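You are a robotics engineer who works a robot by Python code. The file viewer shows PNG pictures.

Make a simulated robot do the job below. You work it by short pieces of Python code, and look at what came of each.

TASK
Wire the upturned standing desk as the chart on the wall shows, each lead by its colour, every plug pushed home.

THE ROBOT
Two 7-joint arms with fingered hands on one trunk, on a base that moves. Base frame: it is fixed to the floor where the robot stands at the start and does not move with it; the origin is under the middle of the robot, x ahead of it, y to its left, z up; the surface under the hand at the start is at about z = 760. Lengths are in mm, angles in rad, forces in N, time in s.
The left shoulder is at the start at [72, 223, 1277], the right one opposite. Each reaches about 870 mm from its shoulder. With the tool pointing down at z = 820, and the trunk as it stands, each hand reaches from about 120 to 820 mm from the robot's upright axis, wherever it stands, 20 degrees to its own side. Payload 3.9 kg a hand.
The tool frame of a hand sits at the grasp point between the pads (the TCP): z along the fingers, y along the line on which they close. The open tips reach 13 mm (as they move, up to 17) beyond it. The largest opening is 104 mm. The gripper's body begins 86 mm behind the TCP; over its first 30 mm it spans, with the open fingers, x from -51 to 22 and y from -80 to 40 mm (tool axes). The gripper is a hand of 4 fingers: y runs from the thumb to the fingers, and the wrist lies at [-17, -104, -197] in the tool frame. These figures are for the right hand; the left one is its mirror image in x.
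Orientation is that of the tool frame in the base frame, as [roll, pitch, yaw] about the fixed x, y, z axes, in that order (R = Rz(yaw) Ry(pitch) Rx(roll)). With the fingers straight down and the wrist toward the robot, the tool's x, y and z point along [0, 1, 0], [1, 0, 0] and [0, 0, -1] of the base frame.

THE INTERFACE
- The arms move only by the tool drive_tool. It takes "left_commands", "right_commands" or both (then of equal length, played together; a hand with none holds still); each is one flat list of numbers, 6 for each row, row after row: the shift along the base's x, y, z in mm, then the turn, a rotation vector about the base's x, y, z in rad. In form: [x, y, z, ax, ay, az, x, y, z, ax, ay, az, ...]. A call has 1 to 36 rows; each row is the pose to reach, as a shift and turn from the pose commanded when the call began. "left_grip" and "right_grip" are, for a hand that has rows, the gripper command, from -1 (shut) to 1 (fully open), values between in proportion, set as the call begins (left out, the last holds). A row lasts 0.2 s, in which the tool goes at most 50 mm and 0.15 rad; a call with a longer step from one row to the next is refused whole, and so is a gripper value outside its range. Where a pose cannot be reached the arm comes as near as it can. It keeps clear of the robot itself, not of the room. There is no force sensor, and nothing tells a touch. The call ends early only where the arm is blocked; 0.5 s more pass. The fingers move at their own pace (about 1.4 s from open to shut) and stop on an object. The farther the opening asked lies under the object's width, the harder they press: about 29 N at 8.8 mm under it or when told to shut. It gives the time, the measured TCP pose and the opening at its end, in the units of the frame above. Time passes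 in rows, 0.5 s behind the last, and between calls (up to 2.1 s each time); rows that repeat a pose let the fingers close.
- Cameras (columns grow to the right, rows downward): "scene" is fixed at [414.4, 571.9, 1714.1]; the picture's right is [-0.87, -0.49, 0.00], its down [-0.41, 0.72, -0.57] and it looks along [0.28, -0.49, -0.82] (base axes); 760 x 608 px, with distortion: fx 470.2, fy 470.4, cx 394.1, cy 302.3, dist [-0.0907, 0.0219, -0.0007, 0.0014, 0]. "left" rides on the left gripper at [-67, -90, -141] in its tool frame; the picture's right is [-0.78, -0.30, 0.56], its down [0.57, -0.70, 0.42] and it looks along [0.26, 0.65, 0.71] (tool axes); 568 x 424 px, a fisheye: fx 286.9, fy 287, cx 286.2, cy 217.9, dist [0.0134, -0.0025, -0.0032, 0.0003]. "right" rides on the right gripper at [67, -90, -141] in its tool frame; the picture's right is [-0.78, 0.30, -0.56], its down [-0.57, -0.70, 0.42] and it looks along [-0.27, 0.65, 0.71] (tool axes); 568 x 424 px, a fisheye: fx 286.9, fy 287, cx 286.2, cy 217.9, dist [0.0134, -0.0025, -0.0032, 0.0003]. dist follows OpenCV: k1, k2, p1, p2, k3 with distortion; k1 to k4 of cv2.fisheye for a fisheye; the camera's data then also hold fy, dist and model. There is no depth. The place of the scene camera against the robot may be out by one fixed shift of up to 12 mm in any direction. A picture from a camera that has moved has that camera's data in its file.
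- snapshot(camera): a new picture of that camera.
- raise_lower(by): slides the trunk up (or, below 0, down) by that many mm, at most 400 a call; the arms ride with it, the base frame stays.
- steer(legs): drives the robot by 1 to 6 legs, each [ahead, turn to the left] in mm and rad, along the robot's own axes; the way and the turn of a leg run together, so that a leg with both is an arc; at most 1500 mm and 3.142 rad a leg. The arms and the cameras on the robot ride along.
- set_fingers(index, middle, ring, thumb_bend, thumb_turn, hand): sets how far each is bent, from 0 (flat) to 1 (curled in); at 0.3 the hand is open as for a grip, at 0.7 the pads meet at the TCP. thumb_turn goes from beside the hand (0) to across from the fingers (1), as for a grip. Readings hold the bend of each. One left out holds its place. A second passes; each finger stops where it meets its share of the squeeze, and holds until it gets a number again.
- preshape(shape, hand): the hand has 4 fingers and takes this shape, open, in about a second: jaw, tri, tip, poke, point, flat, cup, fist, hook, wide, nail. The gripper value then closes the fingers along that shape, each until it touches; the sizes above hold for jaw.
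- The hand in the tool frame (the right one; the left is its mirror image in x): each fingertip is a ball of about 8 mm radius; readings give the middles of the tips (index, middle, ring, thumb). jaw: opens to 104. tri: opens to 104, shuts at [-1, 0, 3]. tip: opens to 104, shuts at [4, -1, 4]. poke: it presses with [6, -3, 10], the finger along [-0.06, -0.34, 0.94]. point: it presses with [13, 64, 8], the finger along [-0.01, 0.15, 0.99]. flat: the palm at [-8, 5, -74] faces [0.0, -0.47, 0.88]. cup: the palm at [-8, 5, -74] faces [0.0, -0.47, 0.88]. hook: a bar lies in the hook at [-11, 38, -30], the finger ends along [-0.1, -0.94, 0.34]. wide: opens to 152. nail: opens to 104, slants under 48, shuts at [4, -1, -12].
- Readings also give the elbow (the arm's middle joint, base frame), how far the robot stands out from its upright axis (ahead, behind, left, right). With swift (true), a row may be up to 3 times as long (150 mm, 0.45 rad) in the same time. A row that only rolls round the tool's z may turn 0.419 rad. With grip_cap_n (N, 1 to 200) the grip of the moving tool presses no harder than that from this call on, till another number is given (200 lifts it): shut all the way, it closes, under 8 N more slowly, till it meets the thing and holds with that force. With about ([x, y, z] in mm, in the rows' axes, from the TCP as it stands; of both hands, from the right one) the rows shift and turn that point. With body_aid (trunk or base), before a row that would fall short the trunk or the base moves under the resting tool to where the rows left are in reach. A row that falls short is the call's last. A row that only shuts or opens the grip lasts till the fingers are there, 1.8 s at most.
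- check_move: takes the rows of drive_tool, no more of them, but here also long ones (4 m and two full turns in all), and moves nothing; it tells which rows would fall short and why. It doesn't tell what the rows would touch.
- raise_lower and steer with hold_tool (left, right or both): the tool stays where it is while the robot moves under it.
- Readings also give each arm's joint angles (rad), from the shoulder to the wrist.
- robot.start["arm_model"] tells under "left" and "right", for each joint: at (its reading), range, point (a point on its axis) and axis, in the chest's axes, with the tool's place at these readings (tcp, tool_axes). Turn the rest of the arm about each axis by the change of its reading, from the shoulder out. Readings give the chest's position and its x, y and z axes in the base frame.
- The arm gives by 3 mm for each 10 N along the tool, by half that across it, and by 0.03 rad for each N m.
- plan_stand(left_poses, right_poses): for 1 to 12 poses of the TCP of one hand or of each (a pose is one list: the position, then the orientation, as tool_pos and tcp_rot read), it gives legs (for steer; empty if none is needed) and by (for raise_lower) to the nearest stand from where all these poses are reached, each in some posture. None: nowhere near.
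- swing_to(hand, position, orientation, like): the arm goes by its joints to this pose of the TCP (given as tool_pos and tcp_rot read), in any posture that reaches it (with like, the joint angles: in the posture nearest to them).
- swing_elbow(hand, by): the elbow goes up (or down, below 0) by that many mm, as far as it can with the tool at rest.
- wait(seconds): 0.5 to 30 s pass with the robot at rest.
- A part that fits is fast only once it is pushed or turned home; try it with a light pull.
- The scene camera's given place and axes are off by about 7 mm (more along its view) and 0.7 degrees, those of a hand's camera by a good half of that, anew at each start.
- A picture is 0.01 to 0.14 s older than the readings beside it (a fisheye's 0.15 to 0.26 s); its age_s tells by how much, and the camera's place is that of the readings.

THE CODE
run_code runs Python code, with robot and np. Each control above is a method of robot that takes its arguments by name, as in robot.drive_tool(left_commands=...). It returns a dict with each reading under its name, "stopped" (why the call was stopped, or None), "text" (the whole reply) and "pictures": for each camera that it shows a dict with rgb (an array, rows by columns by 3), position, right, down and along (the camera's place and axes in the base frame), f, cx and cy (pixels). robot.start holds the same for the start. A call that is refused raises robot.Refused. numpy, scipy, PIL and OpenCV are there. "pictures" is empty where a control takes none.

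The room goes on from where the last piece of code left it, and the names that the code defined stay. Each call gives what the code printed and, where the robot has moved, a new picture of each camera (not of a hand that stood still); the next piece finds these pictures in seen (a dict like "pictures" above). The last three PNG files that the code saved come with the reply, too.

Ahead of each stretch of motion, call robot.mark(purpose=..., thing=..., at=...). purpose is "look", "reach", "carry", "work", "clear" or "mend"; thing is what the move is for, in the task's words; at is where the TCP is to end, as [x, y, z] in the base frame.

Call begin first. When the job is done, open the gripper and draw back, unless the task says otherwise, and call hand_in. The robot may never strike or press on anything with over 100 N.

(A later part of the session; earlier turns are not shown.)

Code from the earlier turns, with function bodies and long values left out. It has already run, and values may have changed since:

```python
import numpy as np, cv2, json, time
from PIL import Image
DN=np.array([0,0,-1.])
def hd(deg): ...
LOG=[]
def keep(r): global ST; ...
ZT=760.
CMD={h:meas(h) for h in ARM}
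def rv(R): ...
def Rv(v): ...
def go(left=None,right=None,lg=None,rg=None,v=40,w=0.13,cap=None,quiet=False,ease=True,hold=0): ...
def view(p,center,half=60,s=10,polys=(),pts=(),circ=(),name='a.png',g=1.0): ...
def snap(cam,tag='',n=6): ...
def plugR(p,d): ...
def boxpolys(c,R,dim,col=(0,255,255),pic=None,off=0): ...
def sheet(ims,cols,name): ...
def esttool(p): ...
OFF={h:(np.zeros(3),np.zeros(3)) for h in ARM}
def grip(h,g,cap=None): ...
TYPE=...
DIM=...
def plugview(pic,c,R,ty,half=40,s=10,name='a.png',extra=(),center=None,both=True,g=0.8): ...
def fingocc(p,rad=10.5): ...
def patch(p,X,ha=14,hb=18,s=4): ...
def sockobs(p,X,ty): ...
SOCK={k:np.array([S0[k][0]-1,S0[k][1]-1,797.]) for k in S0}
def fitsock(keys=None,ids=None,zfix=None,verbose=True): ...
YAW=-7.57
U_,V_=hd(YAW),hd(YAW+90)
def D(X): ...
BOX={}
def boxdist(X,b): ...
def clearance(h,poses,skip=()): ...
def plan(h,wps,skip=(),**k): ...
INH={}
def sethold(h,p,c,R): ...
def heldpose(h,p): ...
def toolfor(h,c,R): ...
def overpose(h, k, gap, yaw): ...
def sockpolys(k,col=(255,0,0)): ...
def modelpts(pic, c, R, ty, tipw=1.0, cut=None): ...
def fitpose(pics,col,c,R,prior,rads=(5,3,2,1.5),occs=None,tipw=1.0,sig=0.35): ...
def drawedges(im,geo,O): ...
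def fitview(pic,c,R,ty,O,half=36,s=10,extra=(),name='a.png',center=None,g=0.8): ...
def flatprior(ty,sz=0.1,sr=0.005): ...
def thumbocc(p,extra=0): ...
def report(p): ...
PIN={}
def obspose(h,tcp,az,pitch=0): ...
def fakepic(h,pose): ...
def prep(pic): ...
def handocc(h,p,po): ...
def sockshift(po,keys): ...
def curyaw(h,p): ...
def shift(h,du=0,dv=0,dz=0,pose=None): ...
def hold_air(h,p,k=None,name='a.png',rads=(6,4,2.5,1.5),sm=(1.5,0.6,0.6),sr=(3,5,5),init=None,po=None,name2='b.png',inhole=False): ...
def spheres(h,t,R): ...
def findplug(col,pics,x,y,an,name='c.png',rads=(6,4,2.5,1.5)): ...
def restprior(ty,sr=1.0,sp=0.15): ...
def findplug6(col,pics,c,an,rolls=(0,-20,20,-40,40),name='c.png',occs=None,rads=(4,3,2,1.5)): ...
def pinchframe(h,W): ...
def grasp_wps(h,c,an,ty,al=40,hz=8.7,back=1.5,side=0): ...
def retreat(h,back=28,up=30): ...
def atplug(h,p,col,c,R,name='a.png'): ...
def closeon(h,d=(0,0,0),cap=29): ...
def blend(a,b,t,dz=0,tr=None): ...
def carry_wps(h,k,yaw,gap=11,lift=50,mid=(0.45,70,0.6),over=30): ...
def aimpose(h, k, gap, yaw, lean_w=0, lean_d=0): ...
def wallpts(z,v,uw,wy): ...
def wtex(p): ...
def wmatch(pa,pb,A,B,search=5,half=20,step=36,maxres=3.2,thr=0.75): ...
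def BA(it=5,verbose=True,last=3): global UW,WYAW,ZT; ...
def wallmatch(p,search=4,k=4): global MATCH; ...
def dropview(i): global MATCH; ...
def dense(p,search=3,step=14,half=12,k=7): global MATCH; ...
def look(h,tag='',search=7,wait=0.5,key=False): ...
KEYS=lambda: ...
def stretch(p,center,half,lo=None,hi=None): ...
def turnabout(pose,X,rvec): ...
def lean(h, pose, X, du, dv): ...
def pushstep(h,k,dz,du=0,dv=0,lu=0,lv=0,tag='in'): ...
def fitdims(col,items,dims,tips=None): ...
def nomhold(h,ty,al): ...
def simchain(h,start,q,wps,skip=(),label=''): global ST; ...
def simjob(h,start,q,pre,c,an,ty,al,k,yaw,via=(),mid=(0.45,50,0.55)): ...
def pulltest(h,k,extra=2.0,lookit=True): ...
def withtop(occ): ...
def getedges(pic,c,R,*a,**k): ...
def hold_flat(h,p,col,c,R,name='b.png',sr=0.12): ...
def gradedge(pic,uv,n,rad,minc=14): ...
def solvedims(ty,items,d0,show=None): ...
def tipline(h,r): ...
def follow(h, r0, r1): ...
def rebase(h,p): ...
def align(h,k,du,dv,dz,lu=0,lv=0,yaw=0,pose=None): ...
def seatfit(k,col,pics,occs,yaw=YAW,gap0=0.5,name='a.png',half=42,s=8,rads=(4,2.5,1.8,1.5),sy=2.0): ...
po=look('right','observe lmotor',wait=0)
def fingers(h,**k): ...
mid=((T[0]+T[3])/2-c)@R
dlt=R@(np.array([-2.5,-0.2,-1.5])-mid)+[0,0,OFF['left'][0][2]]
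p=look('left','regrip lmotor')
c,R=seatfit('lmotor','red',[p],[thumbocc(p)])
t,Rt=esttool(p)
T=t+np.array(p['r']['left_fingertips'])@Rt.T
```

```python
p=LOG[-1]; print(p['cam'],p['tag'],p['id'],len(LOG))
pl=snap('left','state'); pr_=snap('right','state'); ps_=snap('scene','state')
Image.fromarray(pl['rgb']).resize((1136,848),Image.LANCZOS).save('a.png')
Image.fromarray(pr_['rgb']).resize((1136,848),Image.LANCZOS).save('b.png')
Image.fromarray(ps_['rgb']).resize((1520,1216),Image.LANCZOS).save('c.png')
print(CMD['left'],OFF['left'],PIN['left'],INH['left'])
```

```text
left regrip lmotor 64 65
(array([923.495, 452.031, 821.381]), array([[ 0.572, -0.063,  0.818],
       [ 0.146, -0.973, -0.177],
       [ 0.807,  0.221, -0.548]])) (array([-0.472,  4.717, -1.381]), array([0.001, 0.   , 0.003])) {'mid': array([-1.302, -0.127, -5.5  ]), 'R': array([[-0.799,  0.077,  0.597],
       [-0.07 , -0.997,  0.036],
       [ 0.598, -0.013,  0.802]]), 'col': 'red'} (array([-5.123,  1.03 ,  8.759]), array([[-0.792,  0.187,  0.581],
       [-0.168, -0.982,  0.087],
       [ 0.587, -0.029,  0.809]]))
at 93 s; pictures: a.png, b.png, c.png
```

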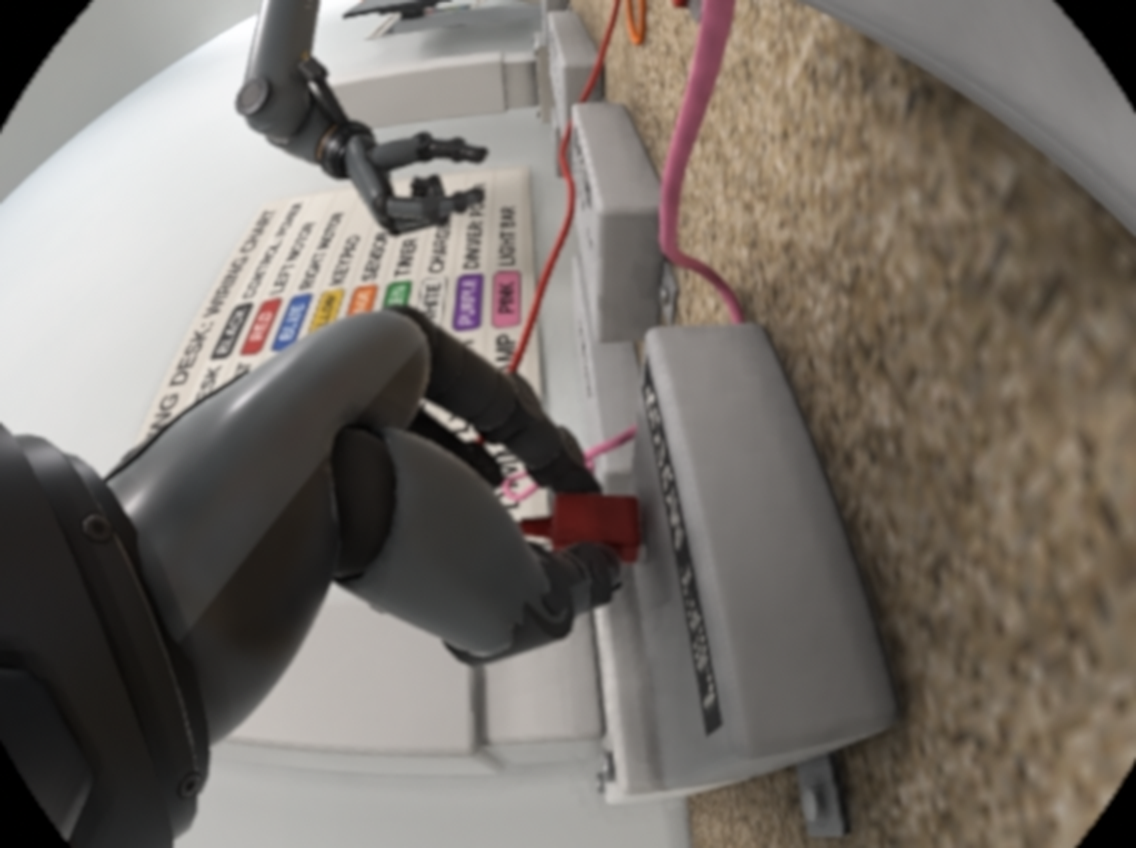

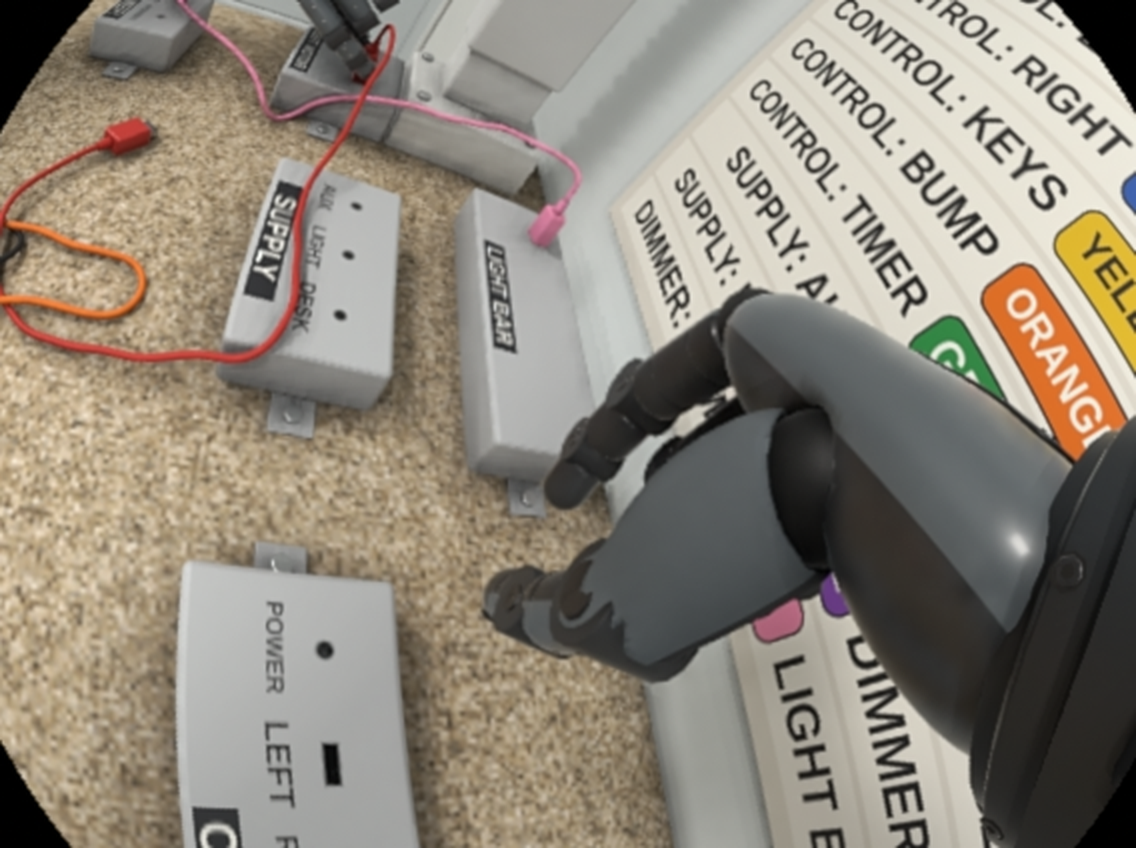

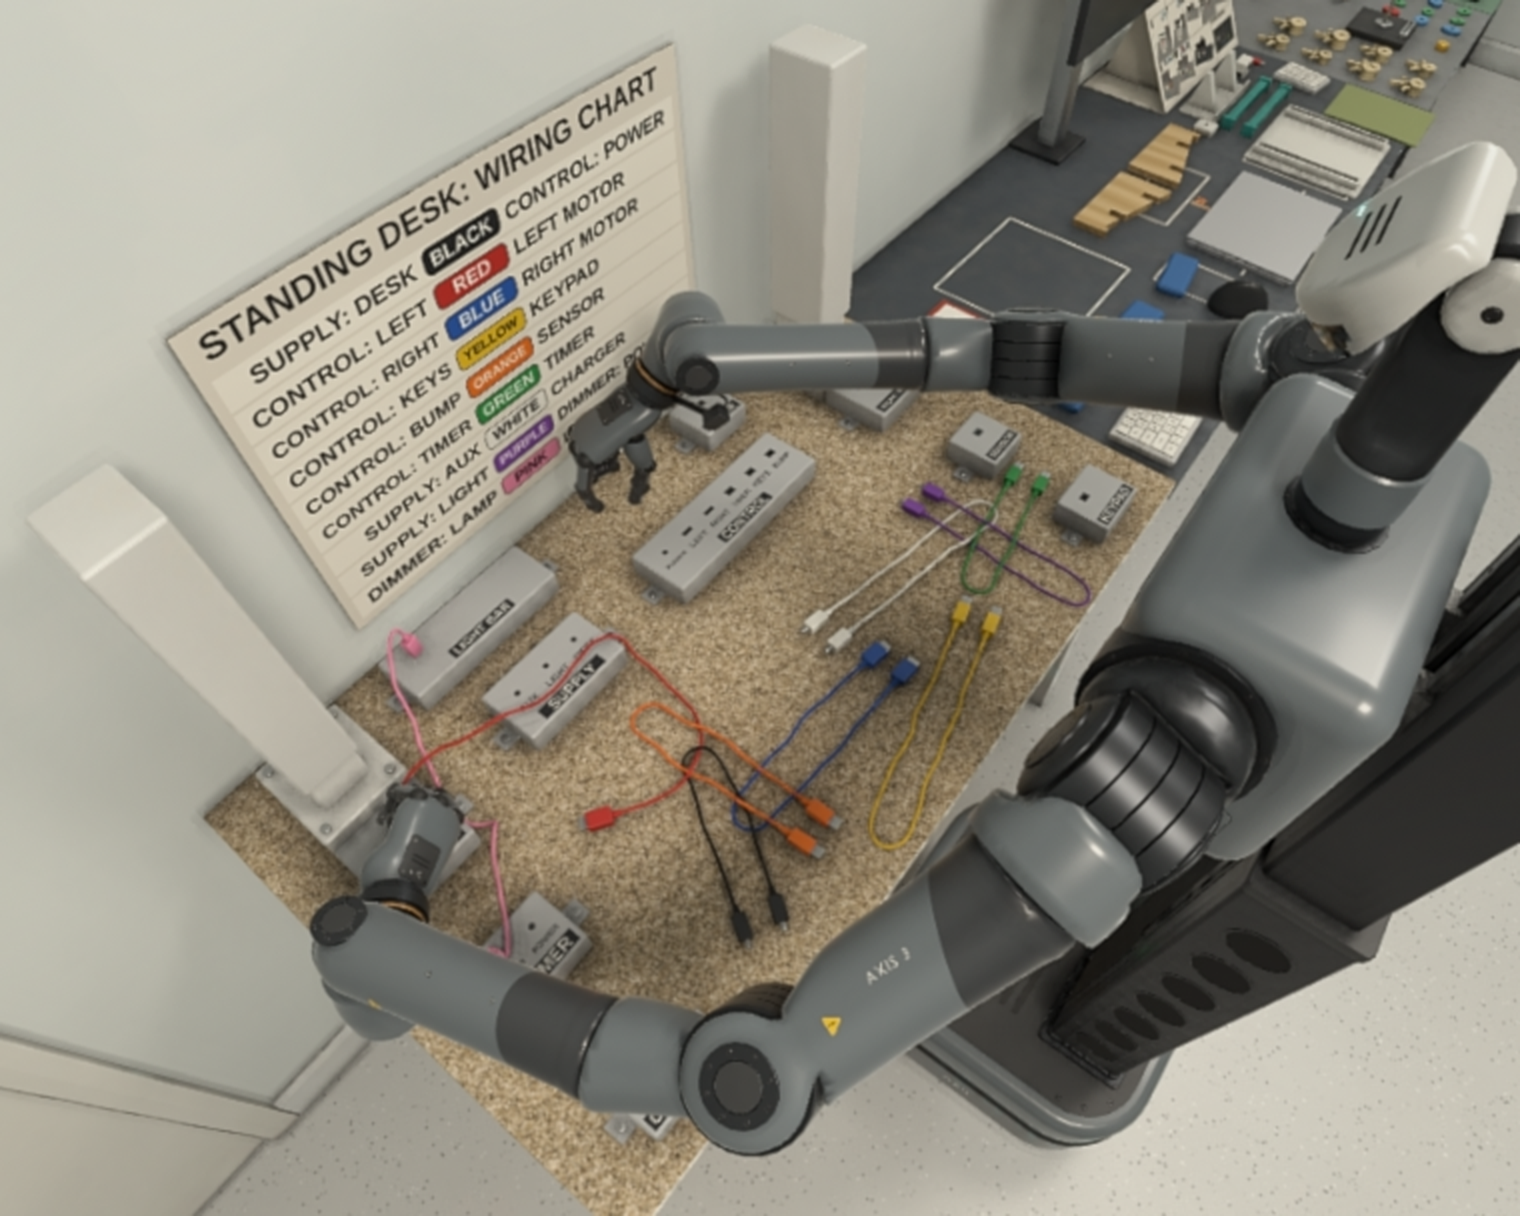

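```python
h='left'
robot.mark(purpose='work',thing='red plug in LEFT MOTOR: even grip, press home',at=CMD[h][0].tolist())
r=grip(h,-1.0,cap=25); print(r['left_shape'],r['left_fingertips'])
p=look(h,'even lmotor'); print(OFF[h],p['r']['left_fingertips'],p['r']['left_bend'])
c,R=seatfit('lmotor','red',[p],[thumbocc(p)])
t,Rt=esttool(p); T=t+np.array(p['r'][h+'_fingertips'])@Rt.T; print('tips in plug frame',((T[[0,3]]-c)@R).round(1))
```

```text
grip 93.2 None open 16.8 [-8.2, 16.9, 3.9] [-1.4, -12.9, 2.4] [0.63, 0.96, 0.99, 0.66, 1.0]
tip [[-8.2, 16.9, 3.9], [12.1, -2.8, -50.7], [29.7, -7.1, -59.2], [-1.4, -12.9, 2.4]]
view 68 even lmotor n [48, 60, 50, 58, 53, 50, 9, 11, 6, 7] res 0.20 ZT 760.41 dp [-0.027 -1.064  0.041  0.419  2.217 -0.109] est-cmd [-0.699  1.351 -1.213] [-1.558  2.037  0.933] read-cmd [-0.695  2.369 -1.181]
(array([-0.699,  1.351, -1.213]), array([-0.002,  0.002,  0.001])) [[-8.3, 18.5, 3.7], [11.3, -3.2, -56.0], [29.3, -6.3, -63.0], [-2.0, -13.4, 1.9]] [0.62, 1.0, 1.0, 0.66, 1.0]
lmotor gap under body 1.50 sd 0.22 lean u -0.5 v 6.4 res 0.13 [35]
tips in plug frame [[ -5.6 -15.3  -0.7]
 [ -0.9  17.   -1. ]]
at 94 s; pictures: scene, left, a.png
```

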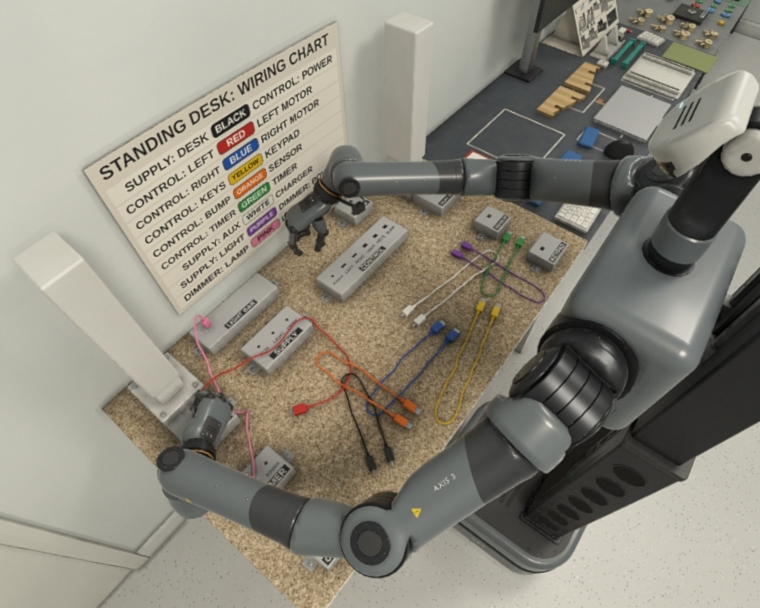

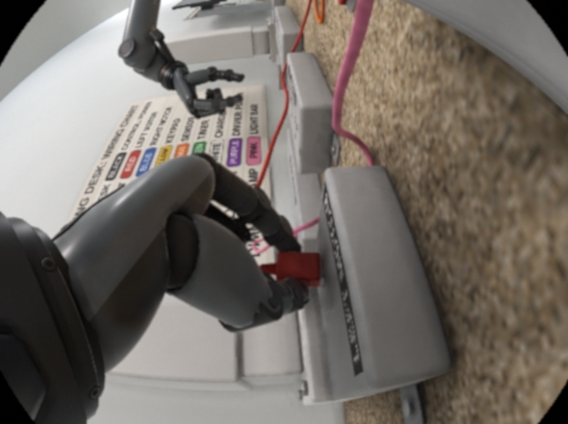

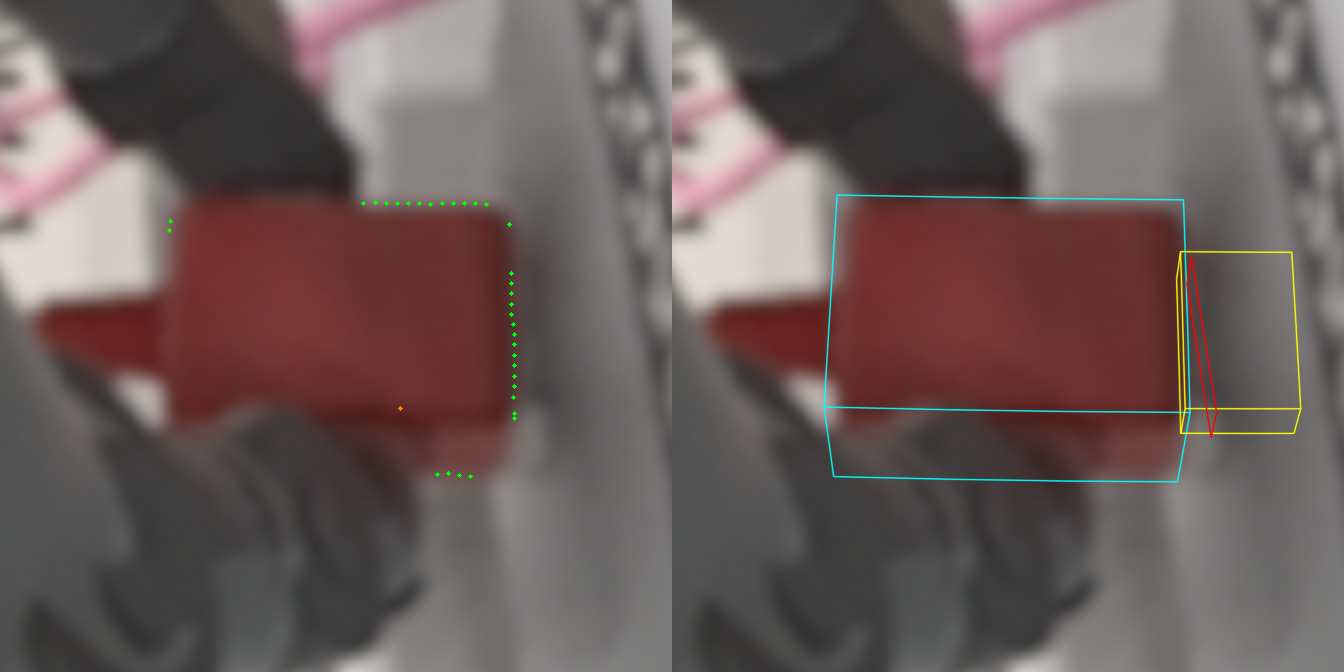

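```python
A=shift(h,0.3,3.0,-0.5); B=shift(h,0.6,4.5,-6.0)
robot.mark(purpose='work',thing='press red plug home in LEFT MOTOR',at=B[0].tolist())
go(left=[A,B],v=2.5,w=0.03,ease=False)
p=look(h,'press lmotor'); print(OFF[h],p['r']['left_fingertips'],p['r']['left_bend'])
c,R=seatfit('lmotor','red',[p],[thumbocc(p)])
t,Rt=esttool(p); T=t+np.array(p['r'][h+'_fingertips'])@Rt.T; print('tips in plug frame',((T[[0,3]]-c)@R).round(1))
```

```text
left t 95.0 pos [924.7 456.6 819.4] err [0.017 0.187 4.019] [-0.004 -0.005 -0.001] open 17.1 tips [-8.0, 18.8, 5.0] [-3.0, -10.8, 2.4] q [0.325, 1.014, -0.197, 0.97, 2.374, -1.04, -2.595] elbow [470.4, 490.9, 1045.0] chest z 1180.7
view 69 press lmotor n [50, 57, 49, 61, 55, 49, 8, 9, 5, 5] res 0.17 ZT 760.40 dp [ 0.544 -0.268  0.025 -0.663  0.743 -0.207] est-cmd [-0.329  0.377  4.215] [-5.095 -3.742 -0.717] read-cmd [-0.083  0.387  3.719]
(array([-0.329,  0.377,  4.215]), array([-0.005, -0.004, -0.001])) [[-7.9, 19.5, 4.9], [11.1, -2.8, -56.6], [30.0, -3.6, -63.4], [-3.0, -10.0, 2.1]] [0.61, 1.0, 1.0, 0.67, 1.0]
lmotor gap under body 1.50 sd 0.12 lean u -3.2 v 3.8 res 0.23 [42]
tips in plug frame [[ -4.2 -13.8   0.6]
 [ -0.9  16.   -1.1]]
at 96 s; pictures: scene, left, a.png
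```

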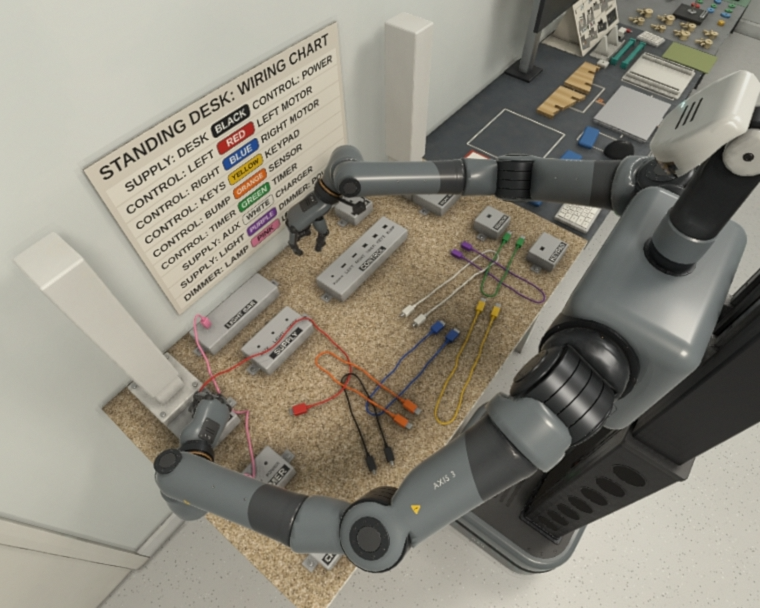

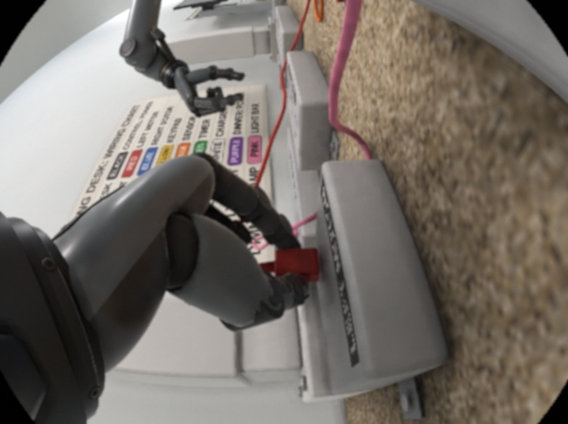

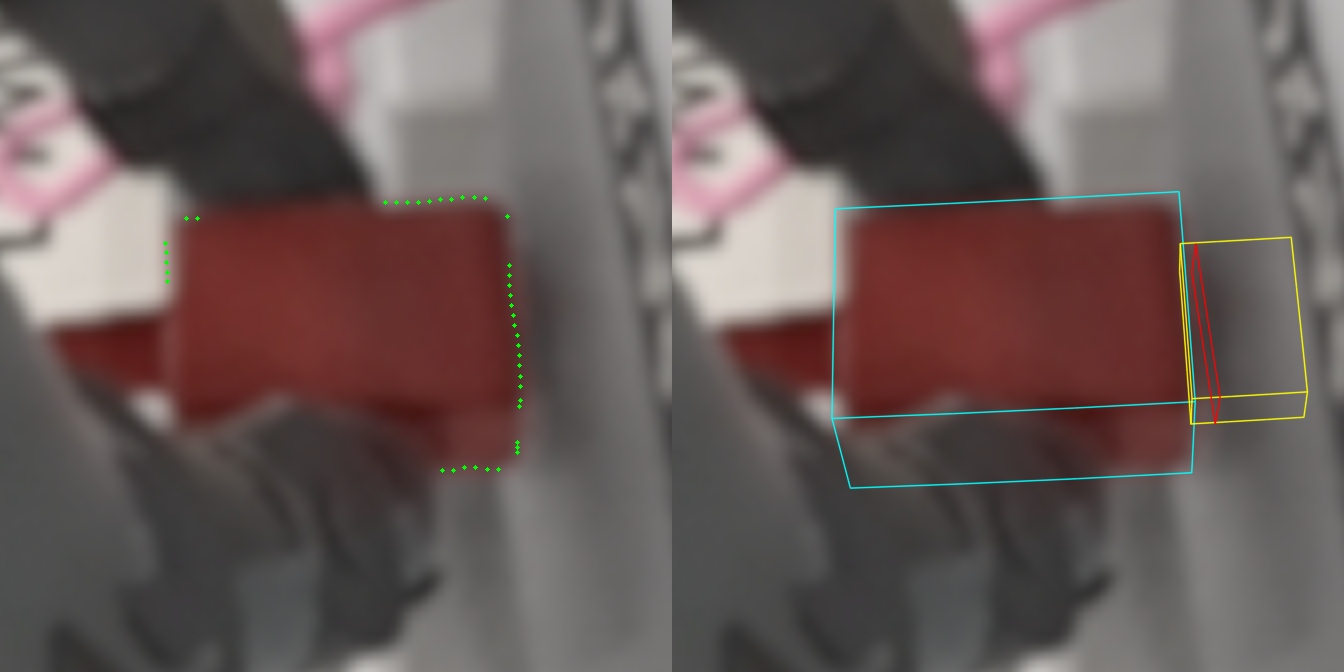

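```python
sv={k:v.copy() for k,v in SOCK.items()}
print(KEYS())
fitsock(['lmotor','d_lamp','d_power','lightbar','s_aux','c_left'],ids=KEYS(),zfix=None)
for k in sv: SOCK[k]=sv[k]
print(SOCK['lmotor'],ZT,BOX)
print([(q['id'],q['cam'],q['tag']) for q in LOG[40:]])
im,_=view(p,c+[0,0,-10],40,14,polys=sockpolys('lmotor'),name=None,g=0.7)
im2,_=view(p,c+[0,0,-10],40,14,name=None,g=1.0)
Image.fromarray(np.clip((im2.astype(float)-60)*2.8,0,255).astype(np.uint8)).save('b.png')
```

```text
[0, 1, 2, 7, 8, 10, 11, 15, 16, 20, 21, 33, 35, 46]
lmotor [923.128 451.084 796.516] h 36.12 [(0, 0.1), (15, 0.2), (16, 0.04), (33, 0.14), (46, 0.13)] [ 5.5 14.5]
d_lamp [751.376 520.963 796.638] h 36.24 [(0, 0.06), (7, 0.01), (10, 0.02), (16, 0.09), (20, 0.1)] [5.8 5.5]
d_power [745.65  477.546 796.619] h 36.22 [(0, 0.05), (10, 0.05), (16, 0.08), (20, 0.09), (46, 0.03)] [5.5 5.5]
lightbar [1057.998  297.574  796.889] h 36.49 [(0, 0.05), (10, 0.05), (35, 0.01)] [6.5 7.5]
s_aux [920.544 280.612 796.527] h 36.13 [(0, 0.05), (7, 0.1), (8, 0.07), (10, 0.02), (11, 0.08), (15, 0.04), (16, 0.04), (33, 0.04), (35, 0.11)] [5.8 5.8]
c_left [882.412  -7.841 796.264] h 35.87 [(0, 0.01), (2, 0.07), (7, 0.13), (8, 0.04), (10, 0.05), (11, 0.06), (35, 0.18)] [ 5.2 15. ]
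[922.923 451.128 796.481] 760.3984213076184 {'control': (np.float64(818.0795874600067), np.float64(898.6035788778356), np.float64(-85.72039616467141), np.float64(181.3574014189605), 36), 'supply': (np.float64(813.3919690289678), np.float64(900.7234340958431), np.float64(282.6899051935071), np.float64(427.48415101331614), 36), 'lightbar': (np.float64(950.253046307879), np.float64(1028.565865102556), np.float64(257.2762605608683), np.float64(474.40466511739737), 36), 'lmotor': (np.float64(784.213951503624), np.float64(889.5821344837404), np.float64(539.5571148655141), np.float64(645.5762850223141), 36), 'dimmer': (np.float64(622.4301714803637), np.float64(697.7224405517998), np.float64(543.5643348110993), np.float64(640.7534353977466), 36), 'charger': (np.float64(455.5251648113676), np.float64(529.5582211190847), np.float64(548.073182251215), np.float64(638.2073622626328), 36), 'timer': (np.float64(956.0143220924276), np.float64(1030.0589101379928), np.float64(-109.13470075477994), np.float64(-30.158743174353518), 36), 'rmotor': (np.float64(792.0061238790837), np.float64(891.6663201382835), np.float64(-311.301731542683), np.float64(-207.82035942103093), 36), 'sensor': (633, 706, -310, -227, 36), 'keypad': (np.float64(458.83095356633373), np.float64(528.906761385496), np.float64(-309.41404041579455), np.float64(-207.8304685994858), 36), 'Lcol': (920, 1005, 560, 630, 430), 'Rcol': (925, 1007, -314, -241, 430), 'Lplate': (888, 1040, 540, 646, 47), 'Rplate': (890, 1040, -350, -205, 47), 'wall': (1055, 1200, -2000, 2000, 1500), 'desk': (420, 1060, -1500, 716, 0)}
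[(40, 'right', ''), (41, 'left', 'in lightbar'), (42, 'left', 'in lightbar'), (43, 'left', 'in lightbar'), (44, 'left', 'in lightbar'), (45, 'left', 'pull lightbar'), (46, 'left', 'at redA'), (47, 'right', 'observe'), (48, 'left', 'closed redA'), (49, 'left', 'closed redA'), (50, 'right', 'observe lmotor'), (51, 'left', 'over lmotor'), (52, 'scene', ''), (53, 'scene', ''), (54, 'left', 'over lmotor'), (55, 'right', 'observe lmotor'), (56, 'left', 'at lmotor'), (57, 'right', 'observe lmotor'), (58, 'left', 'in lmotor'), (59, 'left', 'in lmotor'), (60, 'right', 'observe lmotor'), (61, 'left', 'in lmotor'), (62, 'left', 'in lmotor'), (63, 'right', 'observe lmotor'), (64, 'left', 'regrip lmotor'), (65, 'left', 'state'), (66, 'right', 'state'), (67, 'scene', 'state'), (68, 'left', 'even lmotor'), (69, 'left', 'press lmotor')]
at 96 s; pictures: b.png
```

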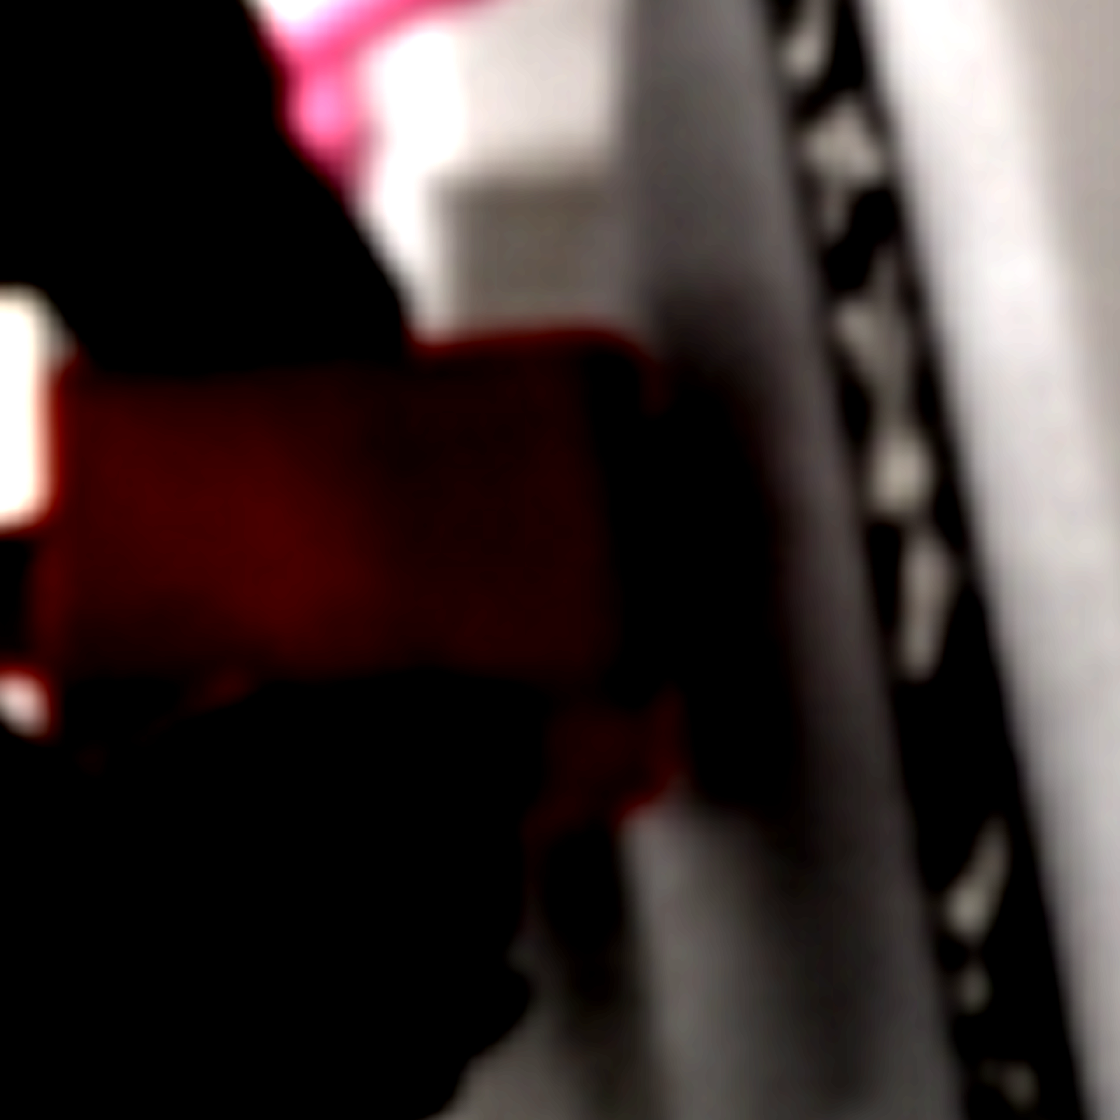

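```python
B=shift(h,-1.0,1.8,-4.0)
robot.mark(purpose='work',thing='press red plug home in LEFT MOTOR',at=B[0].tolist())
go(left=[B],v=2.3,w=0.03,ease=False)
p=look(h,'press lmotor'); print(OFF[h],p['r']['left_fingertips'],p['r']['left_bend'])
c,R=seatfit('lmotor','red',[p],[thumbocc(p)])
t,Rt=esttool(p); T=t+np.array(p['r'][h+'_fingertips'])@Rt.T; print('tips in plug frame',((T[[0,3]]-c)@R).round(1))
```

```text
left t 96.2 pos [924.1 458.1 819.4] err [ 0.172 -0.229  8.019] [-0.007 -0.01   0.001] open 15.5 tips [-7.9, 19.5, 4.9] [-3.0, -10.0, 2.1] q [0.33, 1.007, -0.194, 0.953, 2.372, -1.049, -2.606] elbow [473.6, 491.0, 1042.2] chest z 1181.0
view 70 press lmotor n [52, 58, 49, 60, 55, 46, 7, 9, 5, 5] res 0.16 ZT 760.41 dp [ 0.505 -0.147 -0.385  1.003 -0.118 -0.686] est-cmd [ 0.229 -0.839  7.744] [-7.272 -8.473  0.001] read-cmd [ 0.272 -0.129  7.919]
(array([ 0.229, -0.839,  7.744]), array([-0.007, -0.008,  0.   ])) [[-7.9, 19.5, 4.9], [11.1, -2.8, -56.6], [30.0, -3.6, -63.4], [-3.0, -10.0, 2.1]] [0.61, 1.0, 1.0, 0.67, 1.0]
lmotor gap under body 1.23 sd 0.10 lean u -1.4 v 4.6 res 0.13 [40]
tips in plug frame [[ -4.1 -13.1   1.1]
 [ -0.5  16.7  -1. ]]
at 97 s; pictures: scene, a.png
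```

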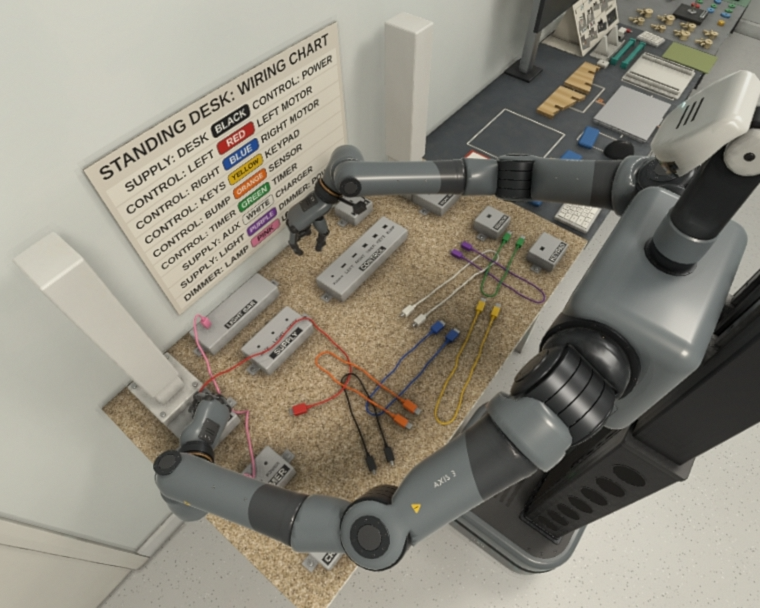

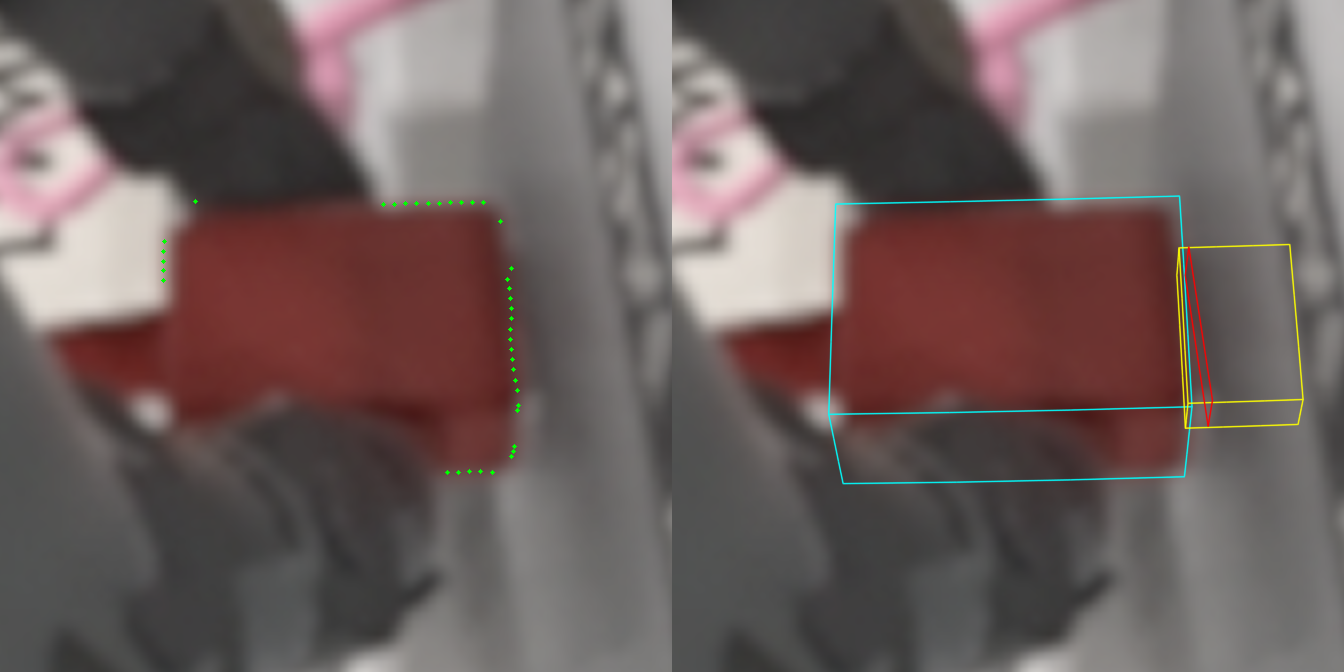

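```python
def W_(u,v,z): return u*U_+v*V_+np.array([0,0,ZT+z])
print(D(W_(854,568.5,36)),W_(854,568.5,36),SOCK['lmotor'])
def boxtop(name,z=36,n=30):
    u0,u1,v0,v1,_=BOX[name]; C=[(u0,v0),(u1,v0),(u1,v1),(u0,v1),(u0,v0)]
    return [(np.array([W_(*(np.array(a)+(np.array(b)-a)*t),z) for t in np.linspace(0,1,n)]),(255,255,0)) for a,b in zip(C[:-1],C[1:])]
R0=plugR(DN,hd(YAW)); c0=SOCK['lmotor']+[0,0,DIM['flat'][0]/2]
a=view(p,c0+[0,0,-8],62,10,polys=boxtop('lmotor')+boxpolys(c0,R0,DIM['flat'],pic=p),name=None,g=0.8)[0]
Image.fromarray(a).save('a.png')
g=p['rgb'].astype(np.float32)@np.array([0.299,0.587,0.114],np.float32); q=dict(p); q['rgb']=np.repeat(np.clip((g-35)*2.2,0,255)[...,None],3,-1).astype(np.uint8)
view(q,c0+[0,0,-8],40,14,name='b.png',g=0.9);
```

```text
[854.  568.5] [921.45  451.042 796.414] [922.923 451.128 796.481]
at 97 s; pictures: a.png, b.png
```

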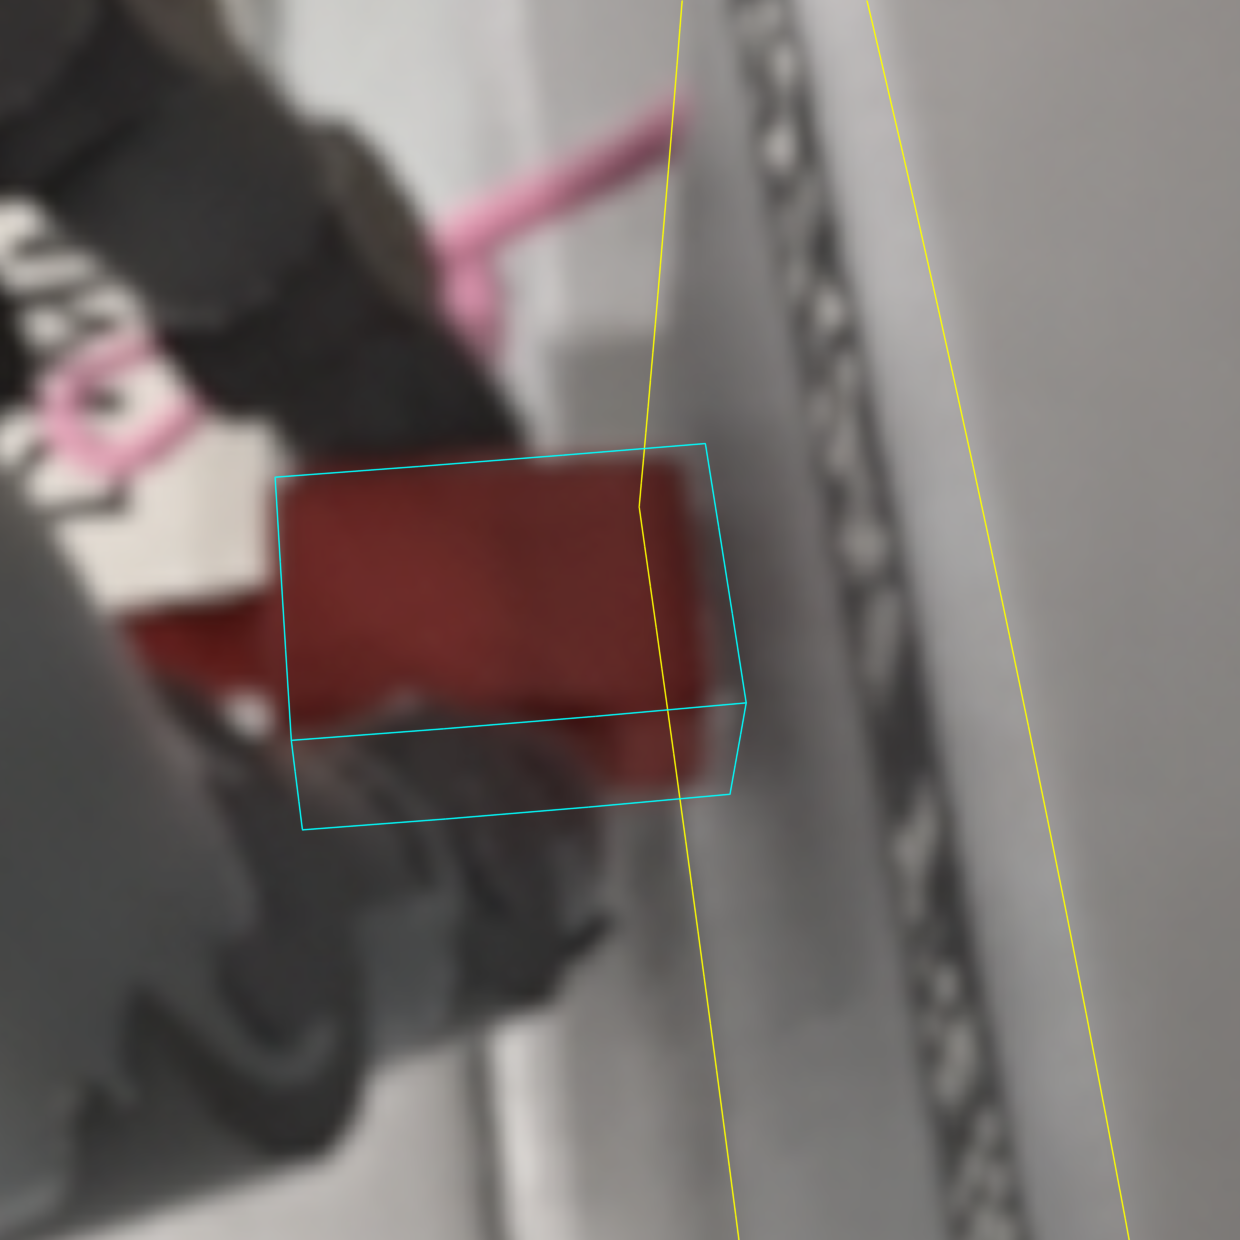

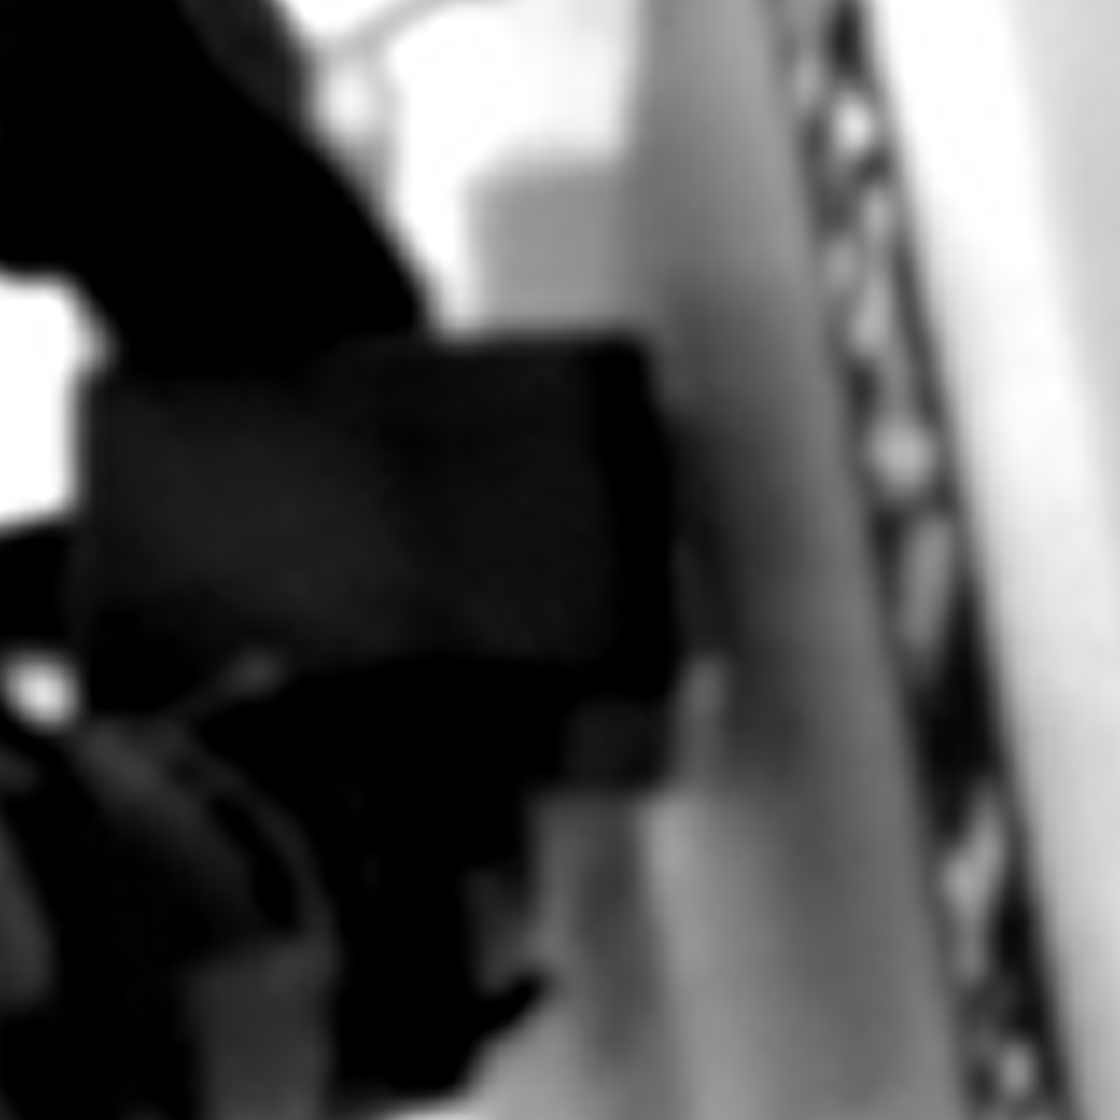

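```python
print([(q['id'],q['cam'],q['tag']) for q in LOG[20:46]])
def lum(p,lo=35,k=1.5):
    g=p['rgb'].astype(np.float32)@np.array([0.299,0.587,0.114],np.float32); q=dict(p); q['rgb']=np.repeat(np.clip((g-lo)*k,0,255)[...,None],3,-1).astype(np.uint8); return q
ims=[]
for i,k,ty in ((44,'lightbar','barrel'),(45,'lightbar','barrel'),(31,'d_lamp','barrel'),(61,'lmotor','flat'),(62,'lmotor','flat'),(64,'lmotor','flat')):
    q=LOG[i]; c0=SOCK[k]+[0,0,DIM[ty][0]/2]
    ims.append(view(lum(q),c0+[0,0,-4],34,9,polys=boxpolys(c0,R0,DIM[ty],pic=q),name=None,g=0.8)[0])
sheet(ims,3,'a.png')
```

```text
[(20, 'right', 'observe d_lamp'), (21, 'left', 'over d_lamp'), (22, 'left', 'at d_lamp'), (23, 'right', 'observe'), (24, 'left', 'in d_lamp'), (25, 'right', ''), (26, 'right', 'observe'), (27, 'left', 'in d_lamp'), (28, 'right', ''), (29, 'left', 'in d_lamp'), (30, 'right', ''), (31, 'left', 'pull d_lamp'), (32, 'scene', ''), (33, 'left', 'at pinkA'), (34, 'left', 'closed pinkA'), (35, 'right', 'observe lightbar'), (36, 'left', 'over lightbar'), (37, 'left', 'at lightbar'), (38, 'right', 'observe lightbar'), (39, 'scene', ''), (40, 'right', ''), (41, 'left', 'in lightbar'), (42, 'left', 'in lightbar'), (43, 'left', 'in lightbar'), (44, 'left', 'in lightbar'), (45, 'left', 'pull lightbar')]
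at 97 s; pictures: a.png
```

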